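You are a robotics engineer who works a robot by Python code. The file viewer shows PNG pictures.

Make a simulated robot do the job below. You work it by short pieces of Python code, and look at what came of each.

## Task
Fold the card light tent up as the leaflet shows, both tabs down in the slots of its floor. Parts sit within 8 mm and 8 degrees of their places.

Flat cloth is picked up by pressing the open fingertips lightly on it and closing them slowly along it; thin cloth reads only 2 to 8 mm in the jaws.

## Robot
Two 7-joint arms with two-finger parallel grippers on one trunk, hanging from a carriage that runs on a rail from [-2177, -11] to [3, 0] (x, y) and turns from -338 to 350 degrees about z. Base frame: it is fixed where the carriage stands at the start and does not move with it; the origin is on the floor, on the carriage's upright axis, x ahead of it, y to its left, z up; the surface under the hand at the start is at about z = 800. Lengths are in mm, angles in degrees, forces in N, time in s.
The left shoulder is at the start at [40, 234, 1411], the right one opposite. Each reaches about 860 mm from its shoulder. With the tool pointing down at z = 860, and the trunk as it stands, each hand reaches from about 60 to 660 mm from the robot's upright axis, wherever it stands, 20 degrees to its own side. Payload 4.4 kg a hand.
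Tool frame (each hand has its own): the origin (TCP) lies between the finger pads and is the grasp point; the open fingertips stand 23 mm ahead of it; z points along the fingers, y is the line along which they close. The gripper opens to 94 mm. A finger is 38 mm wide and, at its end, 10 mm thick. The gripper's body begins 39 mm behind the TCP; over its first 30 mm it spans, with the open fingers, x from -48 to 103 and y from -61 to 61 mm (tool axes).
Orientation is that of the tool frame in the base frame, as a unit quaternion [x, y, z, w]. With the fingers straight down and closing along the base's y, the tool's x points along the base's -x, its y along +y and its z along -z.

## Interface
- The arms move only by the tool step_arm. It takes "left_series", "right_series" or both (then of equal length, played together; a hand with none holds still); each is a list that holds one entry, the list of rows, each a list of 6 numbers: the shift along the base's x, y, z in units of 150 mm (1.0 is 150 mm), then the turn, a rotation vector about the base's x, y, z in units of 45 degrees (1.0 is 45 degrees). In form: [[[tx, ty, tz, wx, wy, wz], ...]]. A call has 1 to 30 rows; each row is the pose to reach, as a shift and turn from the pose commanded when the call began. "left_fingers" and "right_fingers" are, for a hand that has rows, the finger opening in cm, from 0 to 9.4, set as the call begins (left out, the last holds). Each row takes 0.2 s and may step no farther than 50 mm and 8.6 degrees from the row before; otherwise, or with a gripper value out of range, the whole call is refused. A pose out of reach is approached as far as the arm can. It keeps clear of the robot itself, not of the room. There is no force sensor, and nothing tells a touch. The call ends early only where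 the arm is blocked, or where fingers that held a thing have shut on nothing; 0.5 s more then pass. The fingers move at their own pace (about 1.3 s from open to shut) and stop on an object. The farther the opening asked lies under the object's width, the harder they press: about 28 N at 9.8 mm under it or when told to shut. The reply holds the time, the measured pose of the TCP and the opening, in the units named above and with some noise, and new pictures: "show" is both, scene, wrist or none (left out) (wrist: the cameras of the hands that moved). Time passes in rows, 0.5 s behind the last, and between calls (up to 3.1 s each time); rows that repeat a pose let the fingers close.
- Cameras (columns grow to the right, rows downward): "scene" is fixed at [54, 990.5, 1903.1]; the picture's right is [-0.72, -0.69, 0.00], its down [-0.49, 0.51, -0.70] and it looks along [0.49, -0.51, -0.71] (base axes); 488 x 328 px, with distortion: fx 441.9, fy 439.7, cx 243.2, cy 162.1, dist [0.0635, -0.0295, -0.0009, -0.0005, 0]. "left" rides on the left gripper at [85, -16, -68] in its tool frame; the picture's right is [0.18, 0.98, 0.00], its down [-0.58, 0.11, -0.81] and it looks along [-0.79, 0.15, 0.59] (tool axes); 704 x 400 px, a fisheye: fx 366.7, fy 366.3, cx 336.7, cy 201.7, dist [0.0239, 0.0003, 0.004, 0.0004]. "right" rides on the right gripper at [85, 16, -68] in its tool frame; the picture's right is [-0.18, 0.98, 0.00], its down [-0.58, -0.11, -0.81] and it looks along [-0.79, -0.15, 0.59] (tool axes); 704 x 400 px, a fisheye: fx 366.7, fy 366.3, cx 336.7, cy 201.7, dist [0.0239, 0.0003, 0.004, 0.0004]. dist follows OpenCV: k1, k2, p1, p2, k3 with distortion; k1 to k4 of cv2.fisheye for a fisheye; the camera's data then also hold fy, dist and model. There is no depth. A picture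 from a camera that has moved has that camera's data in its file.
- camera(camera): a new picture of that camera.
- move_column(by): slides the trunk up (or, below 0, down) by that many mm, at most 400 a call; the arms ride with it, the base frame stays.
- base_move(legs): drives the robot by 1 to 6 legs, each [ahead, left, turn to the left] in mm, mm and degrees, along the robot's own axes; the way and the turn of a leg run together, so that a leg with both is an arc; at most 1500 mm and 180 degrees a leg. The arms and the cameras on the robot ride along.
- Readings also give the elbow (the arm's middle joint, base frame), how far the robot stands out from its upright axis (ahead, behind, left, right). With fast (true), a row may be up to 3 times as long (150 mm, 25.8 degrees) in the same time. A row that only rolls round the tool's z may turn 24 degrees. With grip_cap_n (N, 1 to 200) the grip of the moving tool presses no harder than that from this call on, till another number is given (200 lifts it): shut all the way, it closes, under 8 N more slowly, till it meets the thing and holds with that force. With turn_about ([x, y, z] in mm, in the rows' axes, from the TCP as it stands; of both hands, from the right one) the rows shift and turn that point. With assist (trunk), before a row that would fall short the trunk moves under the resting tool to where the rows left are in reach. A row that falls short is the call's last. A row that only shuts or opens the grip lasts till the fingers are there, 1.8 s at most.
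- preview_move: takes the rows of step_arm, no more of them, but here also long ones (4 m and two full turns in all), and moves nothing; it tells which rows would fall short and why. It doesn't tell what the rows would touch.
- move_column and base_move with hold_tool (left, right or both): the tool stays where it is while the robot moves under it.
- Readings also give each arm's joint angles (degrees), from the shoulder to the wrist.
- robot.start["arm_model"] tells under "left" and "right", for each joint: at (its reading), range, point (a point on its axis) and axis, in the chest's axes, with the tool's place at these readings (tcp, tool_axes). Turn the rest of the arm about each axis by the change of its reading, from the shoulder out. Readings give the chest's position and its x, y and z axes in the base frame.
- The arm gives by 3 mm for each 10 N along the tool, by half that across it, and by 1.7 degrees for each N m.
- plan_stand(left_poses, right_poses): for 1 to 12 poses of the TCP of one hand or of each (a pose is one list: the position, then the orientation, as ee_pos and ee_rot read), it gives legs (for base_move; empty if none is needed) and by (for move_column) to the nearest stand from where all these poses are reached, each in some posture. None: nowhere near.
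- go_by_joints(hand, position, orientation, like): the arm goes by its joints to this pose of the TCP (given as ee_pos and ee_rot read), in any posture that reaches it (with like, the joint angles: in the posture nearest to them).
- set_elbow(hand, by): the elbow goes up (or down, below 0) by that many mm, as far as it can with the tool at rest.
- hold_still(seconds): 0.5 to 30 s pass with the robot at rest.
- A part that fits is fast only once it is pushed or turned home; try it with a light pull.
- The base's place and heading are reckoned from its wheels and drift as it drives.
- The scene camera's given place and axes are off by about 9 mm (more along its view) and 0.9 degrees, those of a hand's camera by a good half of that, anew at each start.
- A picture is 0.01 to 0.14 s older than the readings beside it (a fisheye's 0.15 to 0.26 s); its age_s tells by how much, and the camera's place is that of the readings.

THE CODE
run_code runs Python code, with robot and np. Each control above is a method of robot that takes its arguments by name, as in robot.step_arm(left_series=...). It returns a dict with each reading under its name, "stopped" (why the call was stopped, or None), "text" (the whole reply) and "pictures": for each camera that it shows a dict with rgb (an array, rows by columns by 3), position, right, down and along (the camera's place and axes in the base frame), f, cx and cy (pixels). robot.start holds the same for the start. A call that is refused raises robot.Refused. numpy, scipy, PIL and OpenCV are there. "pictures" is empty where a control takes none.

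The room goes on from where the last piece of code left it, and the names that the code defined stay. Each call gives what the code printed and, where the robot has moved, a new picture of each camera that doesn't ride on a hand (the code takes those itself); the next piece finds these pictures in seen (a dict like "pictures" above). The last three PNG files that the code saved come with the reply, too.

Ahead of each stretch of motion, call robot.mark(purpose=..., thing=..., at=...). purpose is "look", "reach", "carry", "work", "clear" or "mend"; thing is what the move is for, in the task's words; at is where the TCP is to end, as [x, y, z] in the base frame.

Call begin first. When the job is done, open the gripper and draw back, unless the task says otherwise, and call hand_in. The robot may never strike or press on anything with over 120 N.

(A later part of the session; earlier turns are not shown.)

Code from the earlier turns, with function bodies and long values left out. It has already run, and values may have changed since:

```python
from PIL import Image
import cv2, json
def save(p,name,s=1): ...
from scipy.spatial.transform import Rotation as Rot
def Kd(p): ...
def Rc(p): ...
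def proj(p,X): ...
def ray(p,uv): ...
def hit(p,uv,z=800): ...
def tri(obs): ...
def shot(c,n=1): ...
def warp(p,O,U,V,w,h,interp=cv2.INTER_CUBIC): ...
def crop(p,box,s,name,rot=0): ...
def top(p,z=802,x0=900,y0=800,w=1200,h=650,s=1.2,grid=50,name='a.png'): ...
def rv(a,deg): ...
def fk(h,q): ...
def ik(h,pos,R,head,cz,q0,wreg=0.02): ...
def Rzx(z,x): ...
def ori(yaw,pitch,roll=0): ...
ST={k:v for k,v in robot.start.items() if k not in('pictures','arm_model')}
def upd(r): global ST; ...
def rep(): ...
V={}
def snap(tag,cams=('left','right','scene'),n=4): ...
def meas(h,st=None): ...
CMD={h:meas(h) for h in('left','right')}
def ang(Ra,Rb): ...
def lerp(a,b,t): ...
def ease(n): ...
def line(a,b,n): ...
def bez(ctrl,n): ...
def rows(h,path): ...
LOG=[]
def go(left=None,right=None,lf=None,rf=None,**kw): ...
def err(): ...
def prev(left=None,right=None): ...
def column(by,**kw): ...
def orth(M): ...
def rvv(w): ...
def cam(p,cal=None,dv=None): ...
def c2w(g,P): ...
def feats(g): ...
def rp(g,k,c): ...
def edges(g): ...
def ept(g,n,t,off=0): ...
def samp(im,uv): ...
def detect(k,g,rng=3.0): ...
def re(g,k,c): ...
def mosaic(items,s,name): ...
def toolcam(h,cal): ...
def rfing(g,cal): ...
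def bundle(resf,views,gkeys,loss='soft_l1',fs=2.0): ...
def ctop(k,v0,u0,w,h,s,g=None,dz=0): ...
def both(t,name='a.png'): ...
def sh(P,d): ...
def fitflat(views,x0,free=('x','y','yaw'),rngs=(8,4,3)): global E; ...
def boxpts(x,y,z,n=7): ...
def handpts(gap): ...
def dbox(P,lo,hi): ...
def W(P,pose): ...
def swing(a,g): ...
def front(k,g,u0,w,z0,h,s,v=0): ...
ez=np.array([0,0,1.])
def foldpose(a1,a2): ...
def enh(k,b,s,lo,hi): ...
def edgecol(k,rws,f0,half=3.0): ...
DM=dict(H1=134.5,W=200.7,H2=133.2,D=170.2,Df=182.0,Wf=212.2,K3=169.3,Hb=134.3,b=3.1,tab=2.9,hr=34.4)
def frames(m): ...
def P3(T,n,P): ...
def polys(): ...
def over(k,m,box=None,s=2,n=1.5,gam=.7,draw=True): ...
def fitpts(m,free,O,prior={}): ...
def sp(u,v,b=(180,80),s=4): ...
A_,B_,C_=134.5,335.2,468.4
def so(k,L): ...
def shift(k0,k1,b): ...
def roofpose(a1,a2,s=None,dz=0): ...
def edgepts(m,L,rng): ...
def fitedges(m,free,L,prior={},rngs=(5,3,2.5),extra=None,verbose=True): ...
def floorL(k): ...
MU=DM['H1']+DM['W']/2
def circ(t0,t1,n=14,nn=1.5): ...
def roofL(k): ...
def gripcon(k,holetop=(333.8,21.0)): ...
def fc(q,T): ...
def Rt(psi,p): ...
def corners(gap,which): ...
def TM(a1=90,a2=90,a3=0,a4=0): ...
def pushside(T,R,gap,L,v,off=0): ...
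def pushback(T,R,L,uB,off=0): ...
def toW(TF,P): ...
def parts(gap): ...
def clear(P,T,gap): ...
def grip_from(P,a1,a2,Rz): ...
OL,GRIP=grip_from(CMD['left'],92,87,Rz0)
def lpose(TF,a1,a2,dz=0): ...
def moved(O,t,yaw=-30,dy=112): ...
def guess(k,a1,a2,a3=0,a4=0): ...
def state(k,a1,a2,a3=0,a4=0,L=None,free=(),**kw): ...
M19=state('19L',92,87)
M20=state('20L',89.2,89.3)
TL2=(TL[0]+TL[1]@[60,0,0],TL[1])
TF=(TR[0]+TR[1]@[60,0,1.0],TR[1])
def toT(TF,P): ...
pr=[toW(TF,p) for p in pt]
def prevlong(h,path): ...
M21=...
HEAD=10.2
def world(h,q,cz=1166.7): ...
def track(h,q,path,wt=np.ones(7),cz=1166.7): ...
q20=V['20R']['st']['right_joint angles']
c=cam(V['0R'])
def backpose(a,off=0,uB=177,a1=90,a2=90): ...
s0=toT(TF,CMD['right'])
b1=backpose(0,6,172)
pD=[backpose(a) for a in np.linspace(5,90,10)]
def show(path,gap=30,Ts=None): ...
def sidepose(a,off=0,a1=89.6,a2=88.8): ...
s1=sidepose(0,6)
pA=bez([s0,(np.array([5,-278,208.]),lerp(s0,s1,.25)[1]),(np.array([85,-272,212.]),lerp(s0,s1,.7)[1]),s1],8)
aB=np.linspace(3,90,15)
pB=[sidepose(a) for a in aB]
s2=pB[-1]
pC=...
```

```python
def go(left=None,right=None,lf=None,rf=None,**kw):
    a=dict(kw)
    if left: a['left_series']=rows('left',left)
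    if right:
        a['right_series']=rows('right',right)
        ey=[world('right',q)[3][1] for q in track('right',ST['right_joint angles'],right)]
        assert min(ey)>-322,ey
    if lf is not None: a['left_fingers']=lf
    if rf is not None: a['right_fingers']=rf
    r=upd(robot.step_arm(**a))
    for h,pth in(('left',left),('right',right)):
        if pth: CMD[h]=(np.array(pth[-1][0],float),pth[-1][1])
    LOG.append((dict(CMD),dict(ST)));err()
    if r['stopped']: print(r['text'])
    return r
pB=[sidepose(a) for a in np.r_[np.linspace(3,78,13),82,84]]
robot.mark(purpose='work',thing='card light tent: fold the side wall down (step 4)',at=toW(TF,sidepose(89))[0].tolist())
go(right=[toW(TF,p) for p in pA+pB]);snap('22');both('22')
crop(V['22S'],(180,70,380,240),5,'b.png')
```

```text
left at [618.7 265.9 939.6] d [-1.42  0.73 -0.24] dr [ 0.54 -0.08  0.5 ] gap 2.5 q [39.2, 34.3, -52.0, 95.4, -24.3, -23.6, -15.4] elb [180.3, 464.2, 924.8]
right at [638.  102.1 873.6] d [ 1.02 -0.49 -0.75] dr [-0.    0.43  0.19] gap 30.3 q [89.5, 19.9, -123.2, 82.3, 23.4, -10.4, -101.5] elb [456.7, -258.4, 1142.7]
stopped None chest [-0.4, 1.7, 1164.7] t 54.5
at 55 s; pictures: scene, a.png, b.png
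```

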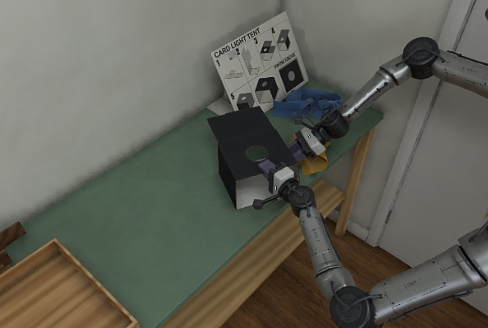

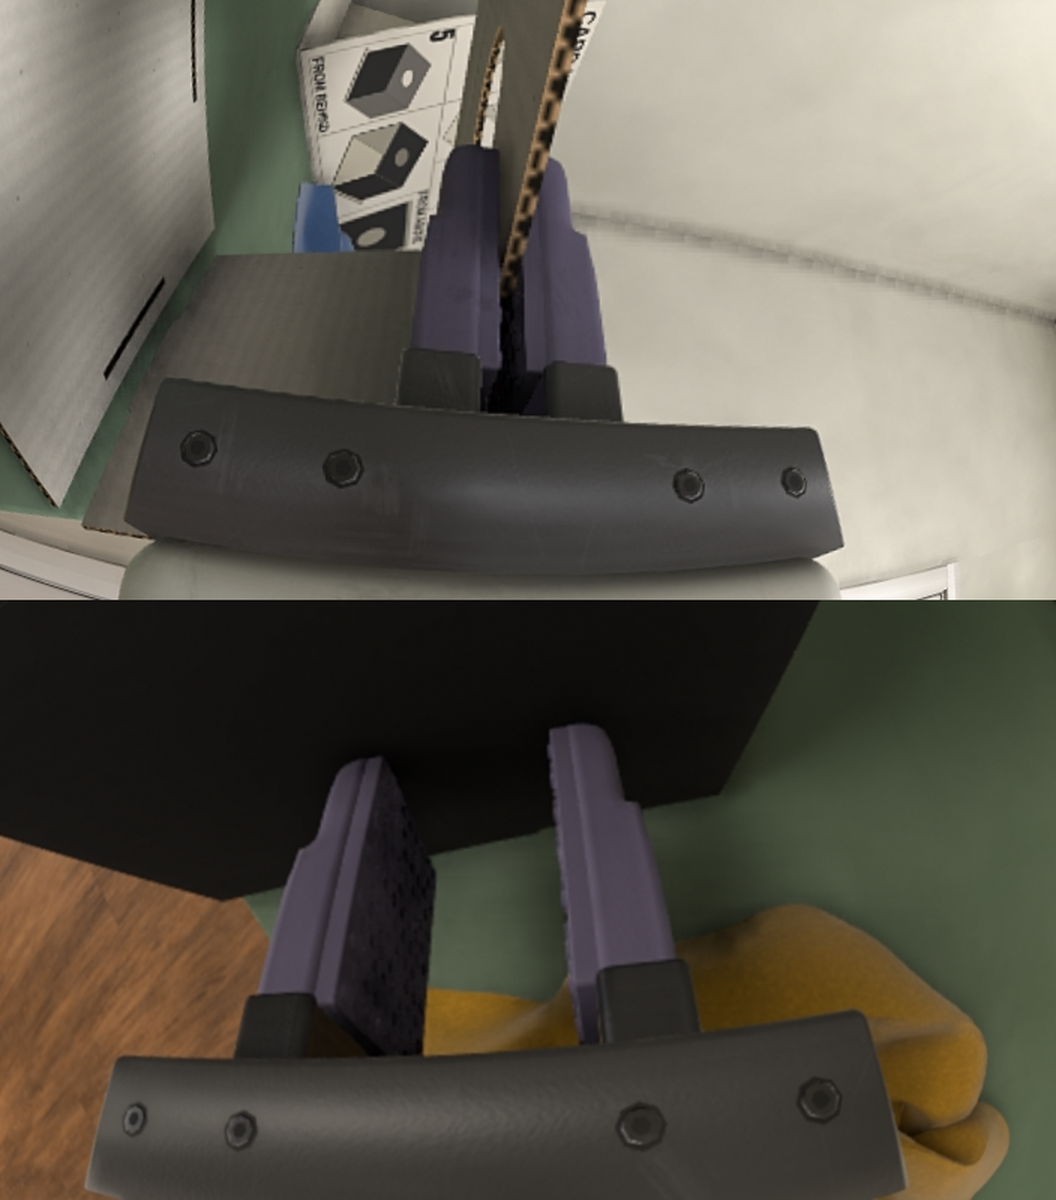

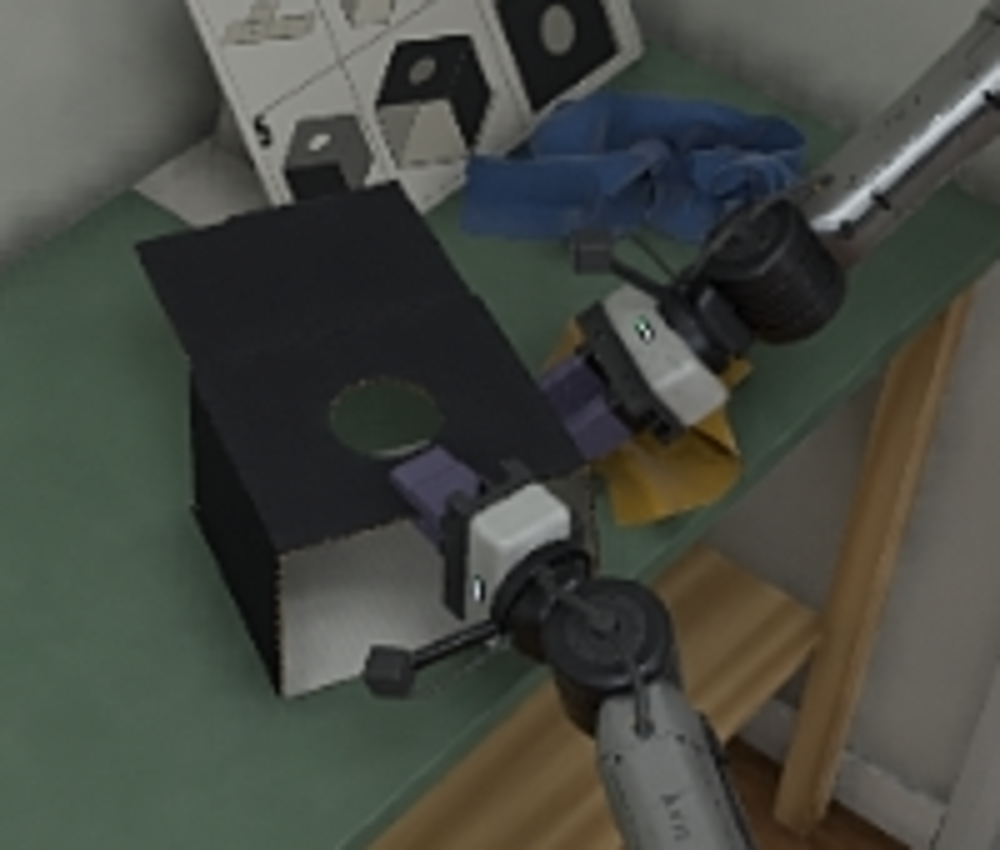

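```python
def w2L(k): return [(k,'w2',[(170.2,B_+35,1.5),(170.2,C_-6,1.5)],'e')]
def tabs(m):
    T=TM(m['a1'],m['a2'],m['a3'],m['a4'])
    a=P3(T,'w2',[85,C_+2.9,0])[0];b=P3(T,'b',[[169.3+DM['Hb']+2.9,MU-30,0],[169.3+DM['Hb']+2.9,MU+30,0]])
    print('  side tab: outside slot by %.2f, above floor top %.2f | back tab: outside by %.2f, lateral %.2f, above floor %.2f..%.2f'%(-200.45-a[1],a[2]-1.5,b[0,0]-169.35,b[:,1].mean()+100.3,b[0,2]-1.5,b[1,2]-1.5))
M22=state('22L',89.8,89,82.5,L=floorL('22L')+w2L('22L'),free=['a3']);tabs(M22)
Image.fromarray(np.hstack([over('22L',M22,(20,130,170,370),5),over('22L',M22,(20,130,170,370),5,draw=False)])).save('a.png')
```

```text
{'x': 654.18, 'y': 367.15, 'z': 803.37, 'yaw': -26.95, 'rx': 0.18, 'ry': 0.25, 'a1': 90.1, 'a2': 88.76, 'a3': 81.08, 'a4': 0} rms 0.76 [-0.13 -0.13  0.13  0.05  0.06  0.04]
  tilt 1.15
  side tab: outside slot by 24.23, above floor top 3.01 | back tab: outside by 137.15, lateral -0.26, above floor 134.41..135.61
at 55 s; pictures: a.png
```

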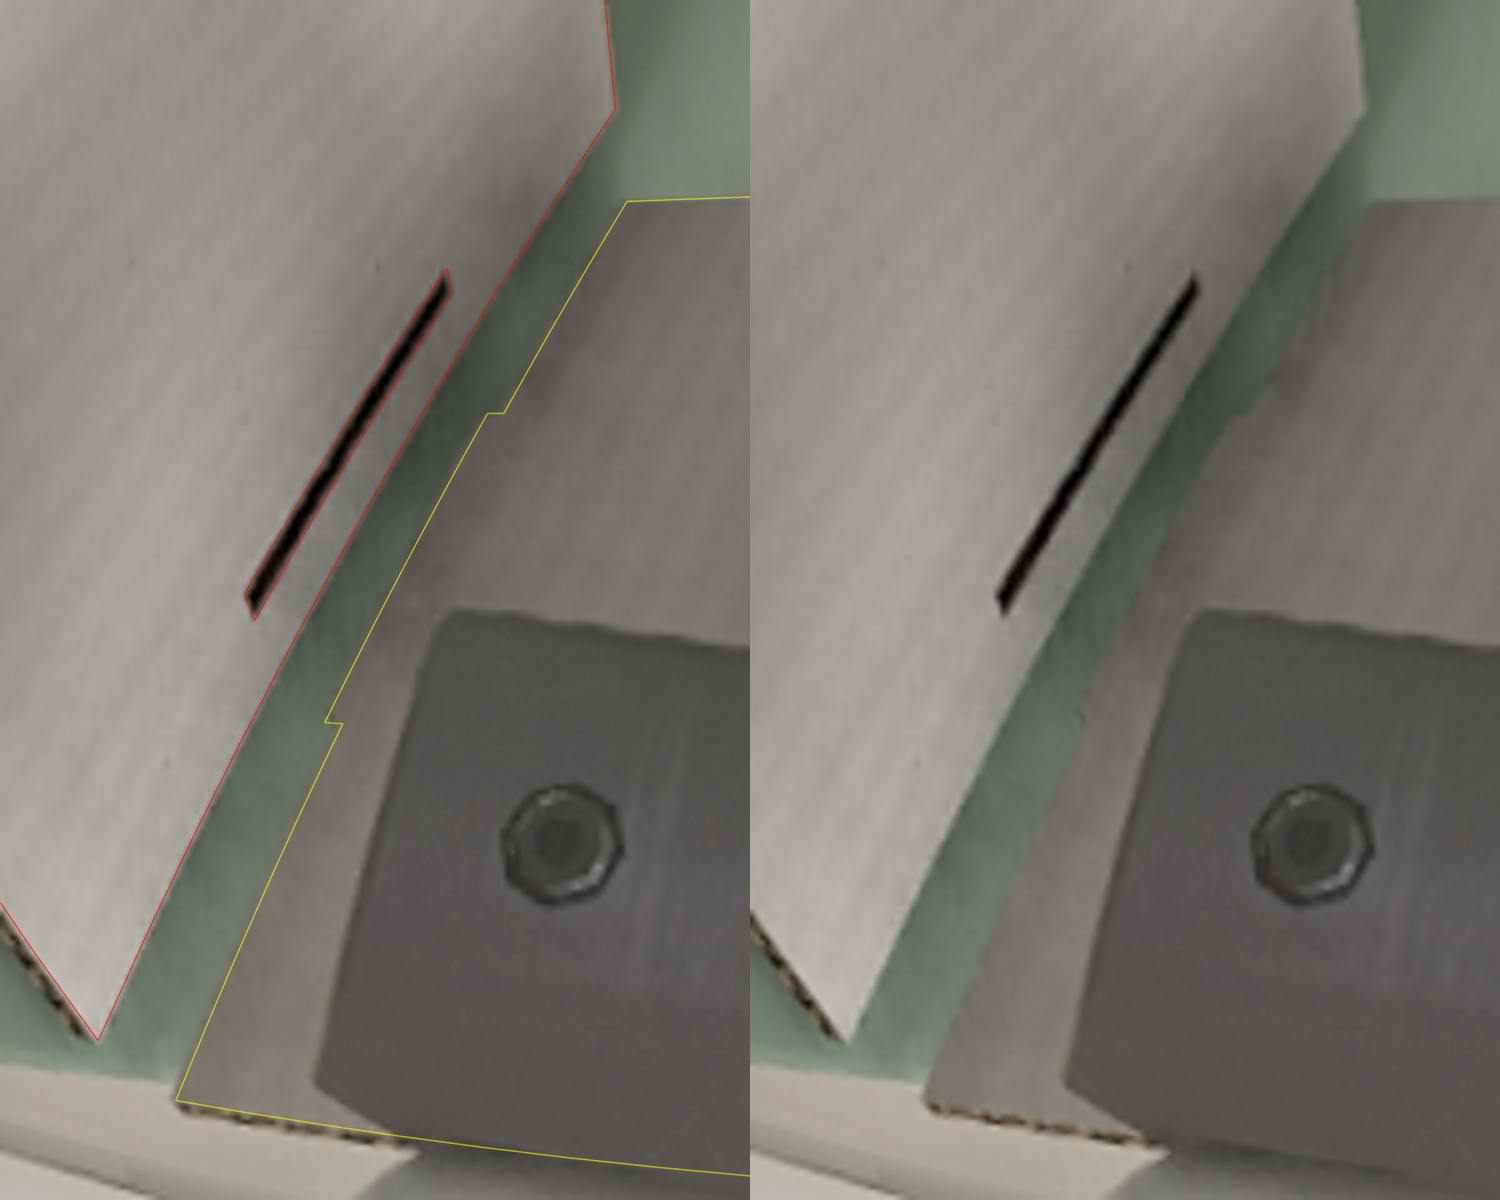

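```python
def tv(d): return TF[1]@np.array(d,float)
b=CMD['right'];go(right=line(b,sh(b,tv([0,14.6,.8])),5));snap('23')
def floor2(k): return [(k,'f',[(182,-95,1.5),(182,-200,1.5)],'e'),(k,'f',[(169.35,-90,1.5),(169.35,-129,1.5)],'d'),(k,'f',[(0,-125,1.5),(0,-190,1.5)],'e')]
def slotend(k,m):
    c=cam(V[k]);T=frames(m);us=np.arange(-120,-145,-.2);X=P3(T,'f',np.c_[np.full(len(us),169.35),us,np.full(len(us),1.5)]);uv=proj(c,X)
    y=np.min([samp(V[k]['flt'],uv+[d,0])[:,0] for d in np.arange(-1.5,1.6,.5)],0);i=np.argmax(y>(y[:15].mean()+y[-15:].mean())/2)
    return uv[i],us[i]
for k,m in(('19L',M19),('20L',M20),('21L',M21),('22L',M22)): print(slotend(k,m))
Image.fromarray(np.hstack([over('23L',M22,(20,130,170,370),5,draw=False),np.array(Image.fromarray(V['23R']['rgb']).rotate(90,expand=True).resize((682,1200)))])).save('a.png')
```

```text
left at [618.8 265.7 940. ] d [-1.32  0.53  0.16] dr [-0.15 -0.01  0.5 ] gap 2.5 q [39.1, 34.2, -51.8, 95.4, -24.2, -23.5, -15.1] elb [177.1, 460.5, 921.0]
right at [645.8 117.3 874.4] d [ 2.08  1.76 -0.75] dr [0.07 0.41 0.03] gap 30.3 q [90.0, 17.0, -124.4, 79.2, 24.9, -9.4, -100.8] elb [454.3, -246.6, 1147.7]
stopped None chest [-0.2, 1.7, 1164.7] t 55.8
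(array([129.6 ,  62.93]), np.float64(-131.60000000000016))
(array([129.3 ,  70.58]), np.float64(-132.40000000000018))
(array([128.26,  66.79]), np.float64(-132.40000000000018))
(array([129.47,  67.67]), np.float64(-132.40000000000018))
at 56 s; pictures: scene, a.png
```

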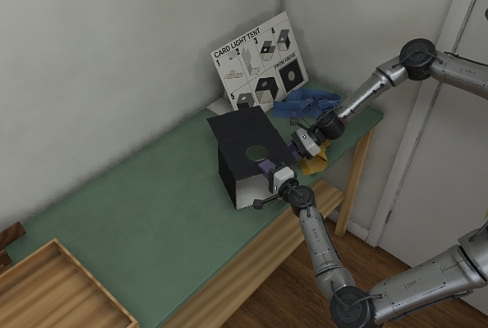

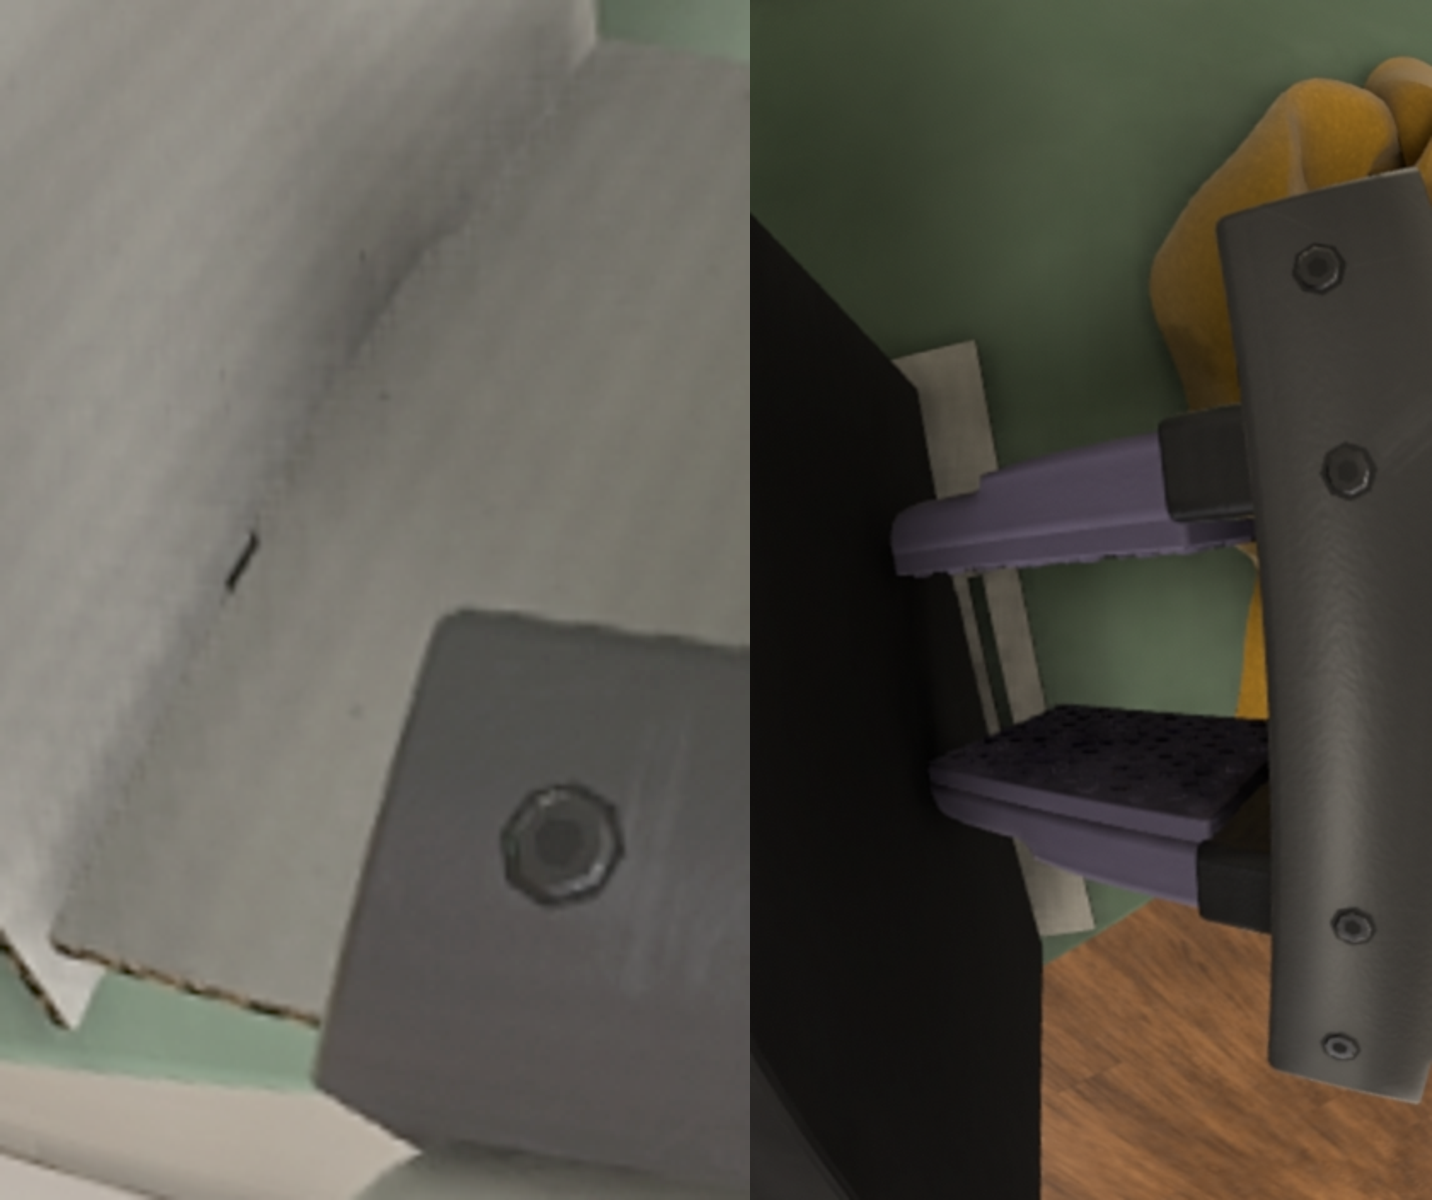

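```python
def state(k,a1,a2,a3=0,a4=0,L=None,free=(),se=True,pts=(),**kw):
    g=guess(k,a1,a2,a3,a4);gc=gripcon(k,(333.6,17.5));c=cam(V[k]);pts=list(pts)
    if se: pts.append(('f',[169.35,-132.3,1.5],slotend(k,g)[0],[0,2]))
    def extra(q,T): return np.concatenate([gc(q,T)]+[(proj(c,P3(T,pn,P))[0]-uv)*w for pn,P,uv,w in pts])
    m=fitedges(g,['x','y','z','yaw','rx','ry','a1','a2']+list(free),(L or floorL(k))+roofL(k)[1:],prior=dict(rx=1,ry=.3,yaw=.15),extra=extra,**kw)
    print('  tilt %.2f'%(180-m['a1']-m['a2']));tabs(m);return m
state('22L',90.1,88.7,81,L=floor2('22L')+w2L('22L'),free=['a3'])
M23=state('23L',90.1,88.2,94,L=floor2('23L')+w2L('23L'),free=['a3'])
Image.fromarray(np.hstack([over('23L',M23,(20,130,170,370),5),over('23L',M23,(100,0,200,240),5)])).save('a.png')
def ftop(k,m,v0,u0,w,h,s,z=1.5,gam=.6):
    R,t=frames(m)['f'];im=warp(cam(V[k]),R@[v0,u0,z]+t,R@[0,-1/s,0],R@[-1/s,0,0],int(w*s),int(h*s));im=(255*(im/255)**gam).astype(np.uint8)
    for u in range(int(u0),int(u0-w),-5): cv2.line(im,(int((u0-u)*s),0),(int((u0-u)*s),20 if u%10 else 40),(255,0,0),1)
    for u in range(int(u0),int(u0-w),-10): cv2.putText(im,str(u),(int((u0-u)*s),55),0,.45,(255,0,0),1)
    for v in range(int(v0),int(v0-h),-10): cv2.line(im,(0,int((v0-v)*s)),(20,int((v0-v)*s)),(255,0,0),1);cv2.putText(im,str(v),(22,int((v0-v)*s)+4),0,.45,(255,0,0),1)
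    return im
Image.fromarray(ftop('23R',M23,190,-180,45,150,8)).save('b.png')
```

```text
{'x': 653.95, 'y': 367.23, 'z': 803.28, 'yaw': -26.97, 'rx': 0.2, 'ry': 0.18, 'a1': 90.01, 'a2': 88.81, 'a3': 81.18, 'a4': 0} rms 0.79 [-0.13  0.12 -0.13  0.02 -0.01]
  tilt 1.17
  side tab: outside slot by 23.85, above floor top 3.07 | back tab: outside by 137.15, lateral -0.06, above floor 134.44..135.67
{'x': 654.9, 'y': 367.62, 'z': 802.92, 'yaw': -26.98, 'rx': 0.25, 'ry': -0.08, 'a1': 90.07, 'a2': 88.05, 'a3': 95.2, 'a4': 0} rms 0.89 [ 0.01  0.1  -0.15  0.02  0.04]
  tilt 1.87
  side tab: outside slot by -7.58, above floor top 3.69 | back tab: outside by 137.15, lateral -0.17, above floor 135.30..137.26
at 56 s; pictures: a.png, b.png
```

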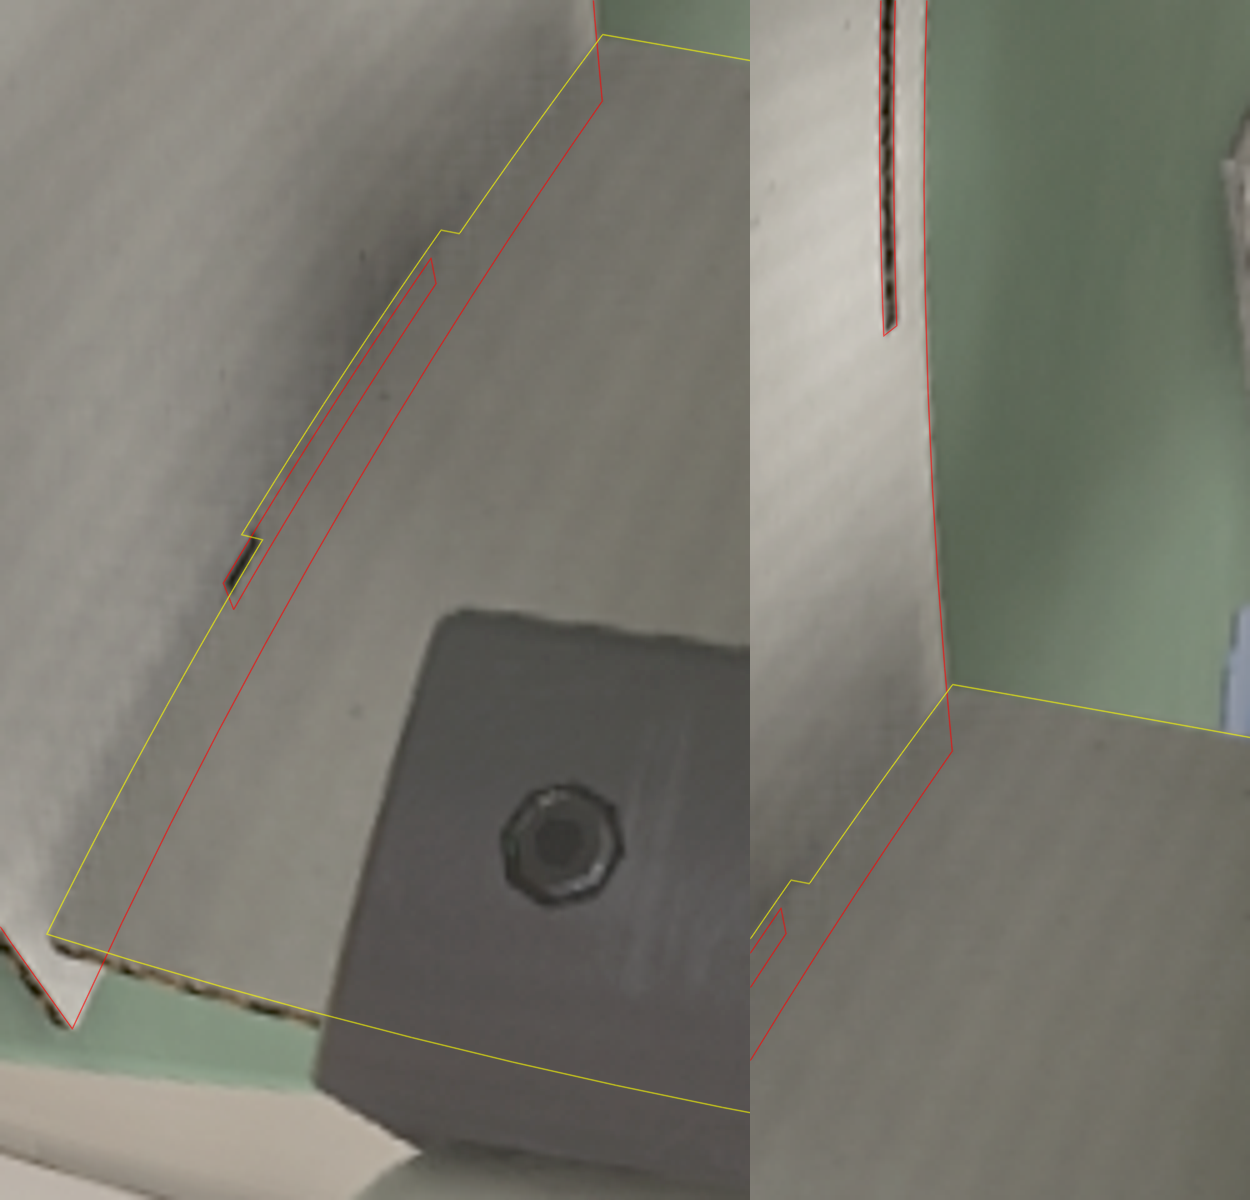

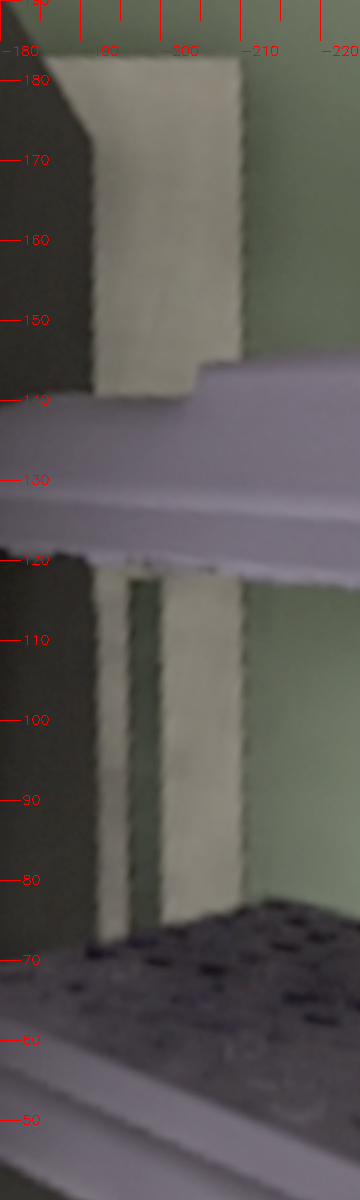

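```python
O_,G_=grip_from(CMD['left'],90.07,88.43,TL2[1]);TL2=(O_,TL2[1]);print(ang(G_[1],GRIP[1]))
LA=[90.07,88.43,0]
def lmove(a1,a2,dz,n):
    global LA
    A=np.array(LA);B=np.array([a1,a2,dz]);LA=list(B);return [lpose(TL2,*(A+(B-A)*t)) for t in ease(n)]
b=CMD['right'];go(lmove(90.07,89.13,0,4),line(b,sh(b,tv([0,-3.6,-2.9])),4));snap('24')
M24=state('24L',90.1,88.9,91,L=floor2('24L')+w2L('24L'),free=['a3'])
Image.fromarray(np.hstack([over('24L',M24,(20,130,170,370),5,draw=False),ftop('24R',M24,190,-180,45,150,8)])).save('a.png')
```

```text
8.258061958120592e-16
left at [619.  264.3 938.3] d [-1.11 -0.84 -0.25] dr [-0.06 -0.05  0.79] gap 2.5 q [38.7, 33.9, -51.5, 95.4, -25.2, -23.4, -15.3] elb [177.6, 462.9, 923.3]
right at [642.2 111.9 872.7] d [ 0.14 -0.45  0.45] dr [-0.02  0.36 -0.02] gap 30.3 q [89.7, 18.1, -123.9, 80.4, 24.1, -9.9, -100.9] elb [453.7, -245.4, 1145.7]
stopped None chest [-0.1, 1.7, 1164.7] t 56.9
{'x': 655.47, 'y': 367.87, 'z': 802.65, 'yaw': -26.71, 'rx': 0.36, 'ry': -0.18, 'a1': 90.85, 'a2': 87.94, 'a3': 92.45, 'a4': 0} rms 0.85 [-0.11  0.06 -0.11 -0.15  0.04]
  tilt 1.21
  side tab: outside slot by -0.73, above floor top 1.16 | back tab: outside by 137.15, lateral -2.02, above floor 134.47..135.74
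at 57 s; pictures: scene, a.png
```

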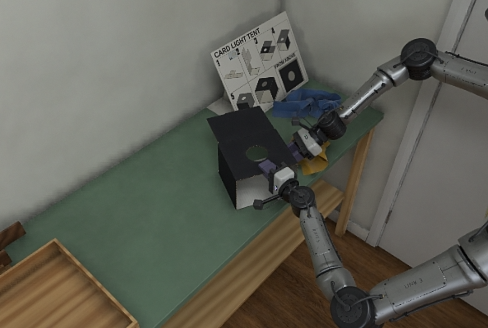

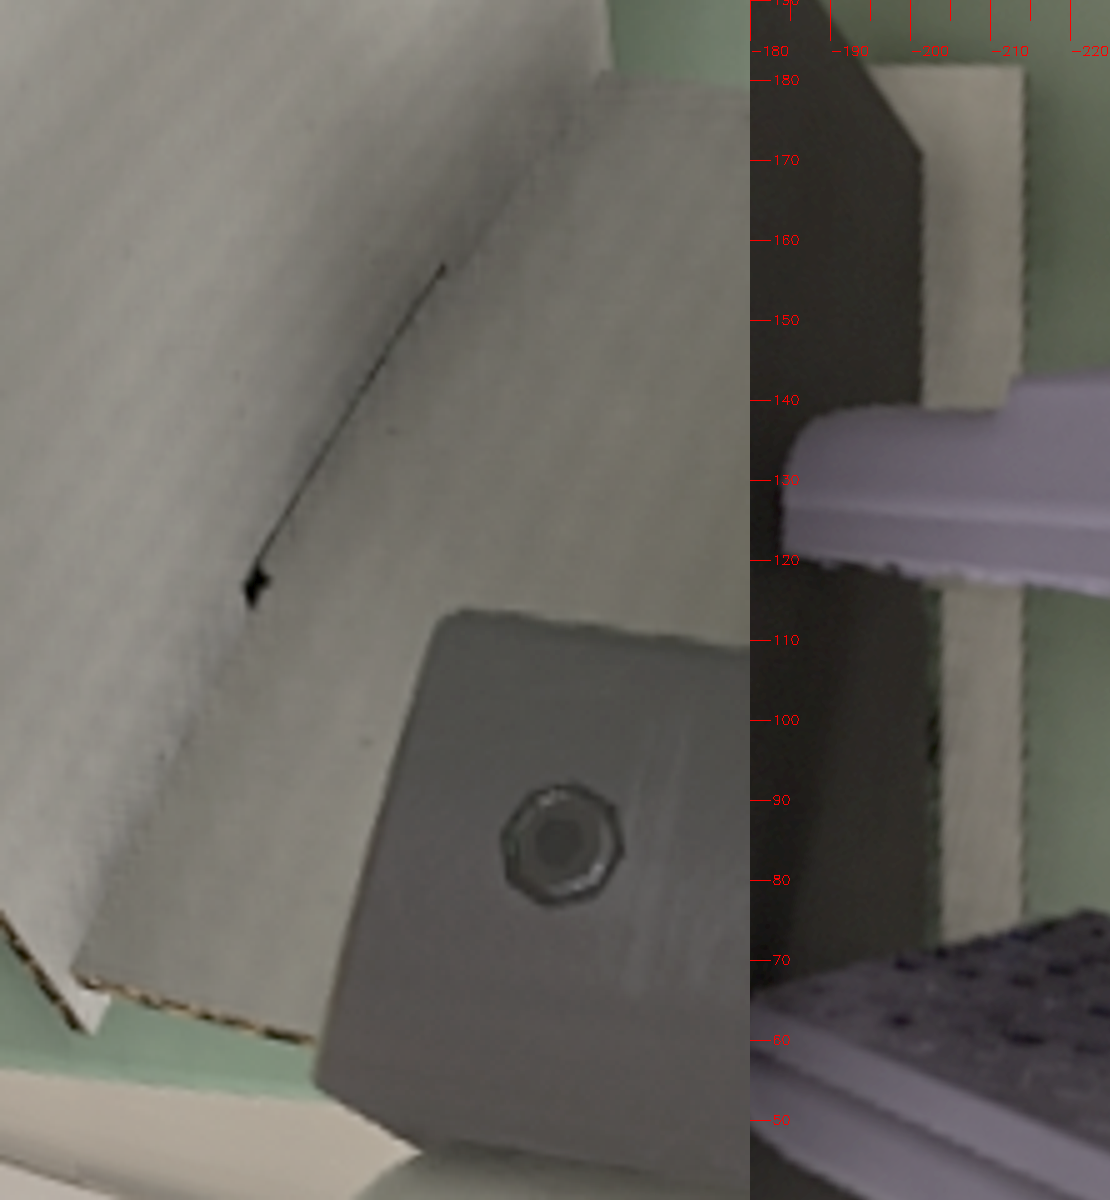

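```python
robot.mark(purpose='work',thing='card light tent: side tab down into its slot',at=lpose(TL2,89.3,91.25,-.6)[0].tolist())
b=CMD['right'];go(lmove(89.3,91.25,-.6,6),line(b,sh(b,tv([0,0,-4.7])),6));snap('25')
M25=state('25L',90.1,89.9,90,L=floor2('25L')+w2L('25L'),free=['a3'])
Image.fromarray(np.hstack([over('25L',M25,(20,130,170,370),5,draw=False),ftop('25R',M25,190,-180,45,150,8)])).save('a.png')
```

```text
left at [620.7 266.8 934.9] d [-0.24  0.06 -0.54] dr [-0.51  0.02  0.55] gap 2.5 q [38.3, 33.8, -51.0, 94.7, -26.3, -22.4, -15.4] elb [179.5, 461.9, 921.6]
right at [643.1 112.7 868.2] d [1.04 0.35 0.65] dr [-0.07  0.45  0.01] gap 30.4 q [88.9, 17.9, -123.6, 79.6, 23.6, -9.8, -101.0] elb [456.3, -248.1, 1138.1]
stopped None chest [-0.0, 1.5, 1164.7] t 58.4
{'x': 656.59, 'y': 368.67, 'z': 801.34, 'yaw': -26.95, 'rx': 0.22, 'ry': -0.2, 'a1': 90.25, 'a2': 89.59, 'a3': 90.68, 'a4': 0} rms 0.88 [-0.07  0.05 -0.08 -0.14 -0.01]
  tilt 0.16
  side tab: outside slot by -0.39, above floor top -2.54 | back tab: outside by 137.15, lateral -0.65, above floor 133.19..133.36
at 58 s; pictures: scene, a.png
```

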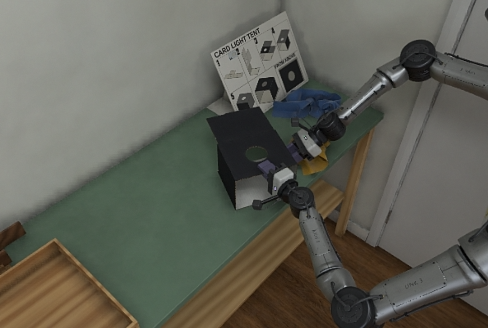

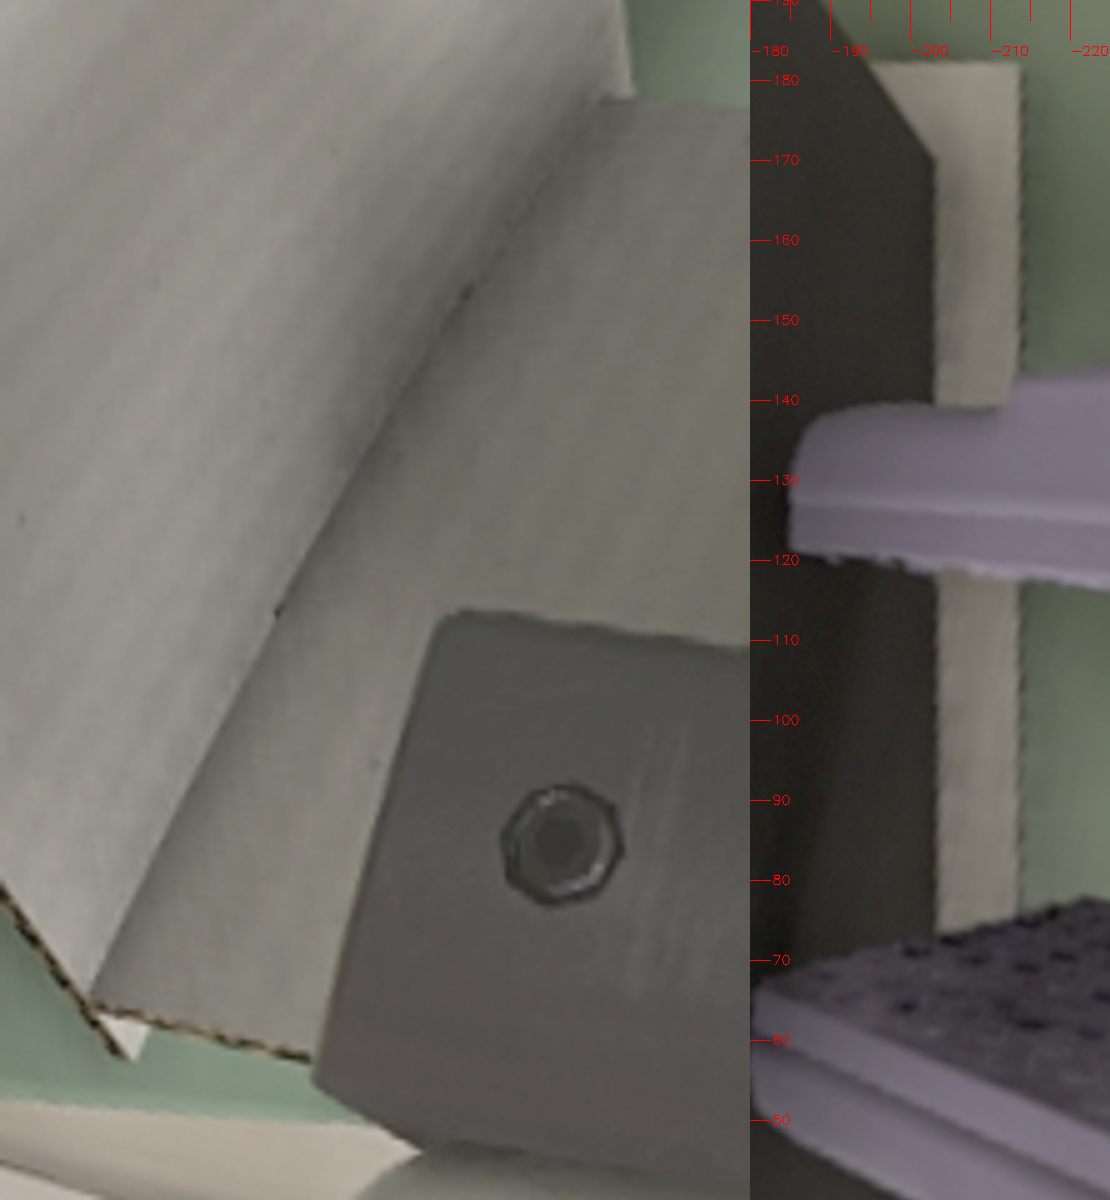

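```python
Os=[]
for k,m,lg in(('23R',M23,LOG[-3]),('24R',M24,LOG[-2]),('25R',M25,LOG[-1])):
    LRr=[(k,'f',[(148,-212.2,1.5),(178,-212.2,1.5)],'e'),(k,'f',[(82,-212.2,1.5),(112,-212.2,1.5)],'e'),(k,'f',[(3,-212.2,1.5),(12,-212.2,1.5)],'e'),(k,'f',[(182,-195,1.5),(182,-209,1.5)],'e'),(k,'f',[(0,-205,1.5),(0,-210,1.5)],'e')]
    mm=fitedges(dict(m,rx=0,ry=0),['x','y','z','yaw'],LRr,rngs=(6,3,2.5))
    O=np.array([mm['x'],mm['y'],mm['z']])+rv(ez,mm['yaw'])@[169,-200,0]-(V[k]['ee'][0]-lg[0]['right'][0]);print(O);Os.append(O)
Rz=rv(ez,-27.05);TF=(np.mean(Os,0)-Rz@[169,-200,0],Rz);print(TF[0])
s2=toT(TF,CMD['right']);print(s2[0],clear(s2,TM(90.25,89.7,90.4),30))
b1=backpose(0,6,173)
pC=bez([s2,(np.array([105,-280,80.]),lerp(s2,b1,.1)[1]),(np.array([150,-285,205.]),lerp(s2,b1,.45)[1]),(np.array([188,-218,210.]),lerp(s2,b1,.9)[1]),b1],13)
aD=np.r_[np.linspace(3,72,12),76,78];pD=[backpose(a) for a in aD]
show(pC+pD,93.7,[TM(90,90,90)]*13+[TM(90,90,90,a) for a in aD])
prev(right=[toW(TF,p) for p in pC+pD])
```

```text
{'x': 656.47, 'y': 369.14, 'z': 802.07, 'yaw': -26.93, 'rx': 0, 'ry': 0, 'a1': 90.07, 'a2': 88.05, 'a3': 95.2, 'a4': 0} rms 0.13 [-0.07  0.   -0.05 -0.04  0.01]
[714.91 112.95 802.64]
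{'x': 654.96, 'y': 366.48, 'z': 801.93, 'yaw': -26.81, 'rx': 0, 'ry': 0, 'a1': 90.85, 'a2': 87.94, 'a3': 92.45, 'a4': 0} rms 0.13 [-0.01  0.07 -0.04  0.   -0.03]
[715.45 112.7  801.6 ]
{'x': 656.44, 'y': 367.52, 'z': 801.53, 'yaw': -27.04, 'rx': 0, 'ry': 0, 'a1': 90.25, 'a2': 89.59, 'a3': 90.68, 'a4': 0} rms 0.15 [-0.04  0.12 -0.05 -0.    0.05]
[715.12 112.83 800.5 ]
[655.6  367.81 801.58]
[ 104.11 -233.67   65.97] {'A': 'w2 -0.2 f 38 z37', 'B': 'w2 2.7 f 39 z37', 'body': 'w2 41.8 r 48 z50', 'cam': 'w2 29.6 r 30 z143'}
1 [ 105. -242.   70.] [  89.   19. -123.   81.   23.  -10. -101.] elb [ 455. -257. 1143.] wr [572.  -8. 967.] {'A': 'w2 6.4 f 44 z41', 'B': 'w2 12.8 f 47 z41', 'body': 'w2 51.0 r 55 z54', 'cam': 'w2 38.9 r 39 z147'}
2 [ 107. -251.   79.] [  91.   21. -125.   83.   23.   -9. -102.] elb [ 455. -265. 1155.] wr [573. -18. 976.] {'A': 'w2 16.4 r 53 z50', 'B': 'w2 20.8 r 55 z50', 'body': 'w2 61.0 r 63 z63', 'cam': 'w2 51.2 r 51 z155'}
3 [ 112. -259.   93.] [  94.   21. -127.   85.   24.   -6. -102.] elb [ 454. -270. 1174.] wr [577. -29. 991.] {'A': 'w2 26.0 r 47 z64', 'B': 'w2 27.3 r 48 z64', 'body': 'w2 70.6 r 72 z78', 'cam': 'w2 65.8 r 66 z170'}
4 [ 120. -264.  112.] [  99.   21. -131.   85.   26.   -2. -101.] elb [ 453. -270. 1200.] wr [ 587.  -39. 1011.] {'A': 'w2 33.3 r 40 z83', 'B': 'w2 30.5 r 37 z84', 'body': 'w2 78.3 r 79 z97', 'cam': 'w2 80.6 r 81 z189'}
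5 [ 130. -265.  134.] [ 103.   19. -136.   83.   27.    5. -100.] elb [ 450. -263. 1227.] wr [ 602.  -46. 1034.] {'A': 'w2 37.1 r 39 z104', 'B': 'w2 29.9 r 31 z105', 'body': 'w2 86.5 r 87 z119', 'cam': 'r 95.3 w2 96 z210'}
6 [ 142. -262.  155.] [ 107.   17. -141.   80.   27.   12.  -98.] elb [ 447. -250. 1249.] wr [ 621.  -50. 1057.] {'A': 'w2 42.3 r 43 z125', 'B': 'b 33.5 w2 35 z126', 'body': 'b 94.7 w2 95 z141', 'cam': 'r 109.8 w2 110 z231'}
7 [ 154. -255.  172.] [ 109.   14. -144.   75.   27.   20.  -95.] elb [ 445. -234. 1261.] wr [ 643.  -50. 1076.] {'A': 'w2 49.5 r 50 z143', 'B': 'b 36.0 w2 44 z143', 'body': 'b 96.6 w2 101 z159', 'cam': 'b 121.8 r 122 z249'}
8 [ 165. -245.  184.] [ 109.   11. -146.   68.   25.   28.  -93.] elb [ 445. -217. 1262.] wr [ 665.  -47. 1090.] {'A': 'w2 51.6 r 52 z155', 'B': 'b 33.3 w2 50 z155', 'body': 'b 93.1 w2 102 z172', 'cam': 'b 128.9 r 130 z261'}
9 [ 175. -234.  190.] [ 107.    9. -148.   61.   24.   35.  -92.] elb [ 446. -200. 1253.] wr [ 686.  -42. 1097.] {'A': 'w2 48.7 r 49 z160', 'B': 'b 28.1 w2 55 z161', 'body': 'b 85.2 w2 99 z178', 'cam': 'b 131.5 r 133 z266'}
10 [ 182. -224.  189.] [ 105.    7. -149.   54.   23.   41.  -91.] elb [ 448. -184. 1239.] wr [ 703.  -35. 1098.] {'A': 'w2 42.5 r 43 z160', 'B': 'b 24.2 w2 59 z160', 'body': 'b 74.6 w2 94 z179', 'cam': 'b 129.9 r 131 z266'}
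11 [ 186. -216.  185.] [ 103.    5. -149.   48.   22.   46.  -90.] elb [ 449. -172. 1223.] wr [ 715.  -30. 1094.] {'A': 'w2 34.7 r 35 z155', 'B': 'b 19.4 w2 61 z155', 'body': 'b 63.7 w2 87 z175', 'cam': 'b 125.1 r 126 z261'}
12 [ 188. -211.  178.] [ 100.    3. -149.   43.   21.   49.  -90.] elb [ 450. -163. 1208.] wr [ 722.  -26. 1088.] {'A': 'w2 27.5 r 28 z149', 'B': 'b 12.7 r 61 z149', 'body': 'b 54.4 w2 80 z168', 'cam': 'b 118.3 r 119 z254'}
13 [ 189. -208.  172.] [  99.    2. -150.   40.   21.   51.  -90.] elb [ 450. -157. 1198.] wr [ 725.  -24. 1082.] {'A': 'w2 21.8 r 22 z142', 'B': 'b 6.0 r 59 z142', 'body': 'b 47.5 w2 74 z162', 'cam': 'b 111.7 r 112 z248'}
14 [ 191. -212.  162.] [  98.    3. -149.   41.   21.   50.  -92.] elb [ 451. -161. 1193.] wr [ 724.  -29. 1071.] {'A': 'w2 19.1 r 19 z133', 'B': 'b 0.0 r 57 z133', 'body': 'b 47.9 w2 71 z152', 'cam': 'r 103.4 b 104 z238'}
15 [ 193. -213.  155.] [  97.    3. -149.   39.   22.   51.  -93.] elb [ 452. -162. 1183.] wr [ 726.  -32. 1062.] {'A': 'w2 14.8 r 15 z126', 'B': 'b -0.0 r 57 z126', 'body': 'b 49.9 w2 67 z144', 'cam': 'r 96.8 b 97 z231'}
16 [ 194. -213.  147.] [  95.    3. -148.   38.   22.   51.  -94.] elb [ 452. -162. 1174.] wr [ 728.  -34. 1053.] {'A': 'w2 10.4 r 11 z118', 'B': 'b 0.0 r 56 z118', 'body': 'b 51.8 w2 62 z135', 'cam': 'r 89.7 b 90 z224'}
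17 [ 195. -213.  139.] [  94.    3. -147.   37.   22.   51.  -95.] elb [ 452. -162. 1166.] wr [ 728.  -36. 1043.] {'A': 'w2 6.0 r 6 z110', 'B': 'b -0.0 r 56 z110', 'body': 'b 53.4 w2 58 z126', 'cam': 'r 82.2 b 83 z216'}
18 [ 194. -213.  131.] [  93.    3. -147.   36.   23.   51.  -96.] elb [ 452. -162. 1158.] wr [ 727.  -37. 1033.] {'A': 'w2 3.7 r 5 z102', 'B': 'b -0.0 r 55 z102', 'body': 'w2 52.6 r 53 z117', 'cam': 'r 74.4 b 75 z207'}
19 [ 193. -213.  122.] [  92.    4. -146.   36.   23.   50.  -97.] elb [ 452. -163. 1151.] wr [ 726.  -38. 1022.] {'A': 'w2 3.9 r 11 z93', 'B': 'b -0.0 r 54 z93', 'body': 'w2 47.4 r 48 z108', 'cam': 'r 66.3 b 67 z199'}
20 [ 190. -214.  114.] [  91.    4. -145.   36.   24.   50.  -98.] elb [ 452. -165. 1145.] wr [ 723.  -39. 1012.] {'A': 'w2 4.1 r 17 z85', 'B': 'b 0.0 r 53 z85', 'body': 'w2 41.8 r 42 z99', 'cam': 'r 58.3 w2 59 z191'}
21 [ 186. -214.  106.] [  90.    4. -144.   37.   24.   49. -100.] elb [ 452. -166. 1141.] wr [ 719.  -38. 1002.] {'A': 'w2 4.3 r 23 z77', 'B': 'b -0.0 r 53 z77', 'body': 'w2 36.5 r 37 z90', 'cam': 'r 50.4 w2 51 z183'}
22 [ 181. -214.   98.] [  89.    5. -143.   38.   25.   48. -101.] elb [ 452. -169. 1137.] wr [714. -38. 993.] {'A': 'w2 4.5 r 29 z70', 'B': 'b -0.0 w2 50 z70', 'body': 'w2 32.6 r 34 z81', 'cam': 'r 43.2 w2 44 z175'}
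23 [ 174. -214.   91.] [  89.    5. -142.   40.   25.   46. -103.] elb [ 452. -172. 1135.] wr [709. -36. 984.] {'A': 'w2 4.8 r 35 z63', 'B': 'b -0.0 w2 44 z63', 'body': 'w2 29.2 r 31 z74', 'cam': 'r 36.2 w2 37 z168'}
24 [ 167. -214.   85.] [  89.    6. -141.   42.   26.   45. -105.] elb [ 453. -175. 1133.] wr [702. -34. 976.] {'A': 'w2 5.0 r 40 z57', 'B': 'b -0.0 w2 38 z57', 'body': 'w2 27.0 r 29 z67', 'cam': 'r 29.9 w2 30 z162'}
25 [ 159. -214.   80.] [  88.    6. -140.   44.   26.   43. -106.] elb [ 453. -179. 1132.] wr [695. -32. 968.] {'A': 'w2 5.2 r 44 z52', 'B': 'b -0.0 w2 30 z52', 'body': 'w2 24.8 b 27 z60', 'cam': 'r 24.3 w2 25 z156'}
26 [ 154. -215.   77.] [  88.    7. -139.   45.   27.   42. -107.] elb [ 453. -181. 1132.] wr [690. -31. 964.] {'A': 'w2 5.3 r 47 z49', 'B': 'b 0.0 w2 26 z49', 'body': 'w2 22.7 b 25 z57', 'cam': 'r 21.5 w2 22 z154'}
27 [ 152. -215.   76.] [  88.    7. -139.   46.   27.   42. -108.] elb [ 453. -182. 1131.] wr [689. -30. 963.] {'A': 'w2 5.4 r 47 z48', 'B': 'b 0.0 w2 24 z48', 'body': 'w2 22.2 b 25 z56', 'cam': 'r 20.3 w2 21 z153'}
every row is in reach
at 58 s; pictures: scene
```

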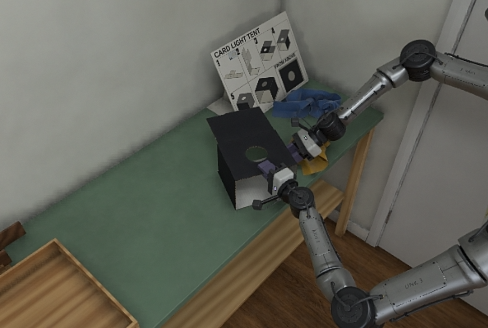

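```python
pr=[toW(TF,p) for p in pC+pD]
pl=lmove(89.3,91.25,-1.1,2);pl+=[pl[-1]]*(len(pr)-2)
robot.mark(purpose='work',thing='card light tent: fold the back wall down (step 5)',at=pr[-1][0].tolist())
go(pl,pr,rf=9.4);snap('26');both('26')
crop(V['26S'],(180,70,380,240),5,'b.png')
```

```text
left at [621.4 268.  936.1] d [0.46 1.26 1.16] dr [-0.51  0.02  0.45] gap 2.5 q [38.2, 33.8, -50.9, 94.5, -26.3, -22.0, -15.5] elb [177.5, 462.9, 921.8]
right at [694.8 108.  878.6] d [1.08 0.57 0.75] dr [-0.09 -0.21 -0.39] gap 93.7 q [82.7, 11.5, -119.7, 45.6, -0.3, 39.8, -95.5] elb [451.1, -207.1, 1100.3]
stopped None chest [1.2, -0.6, 1166.0] t 64.0
at 64 s; pictures: scene, a.png, b.png
```

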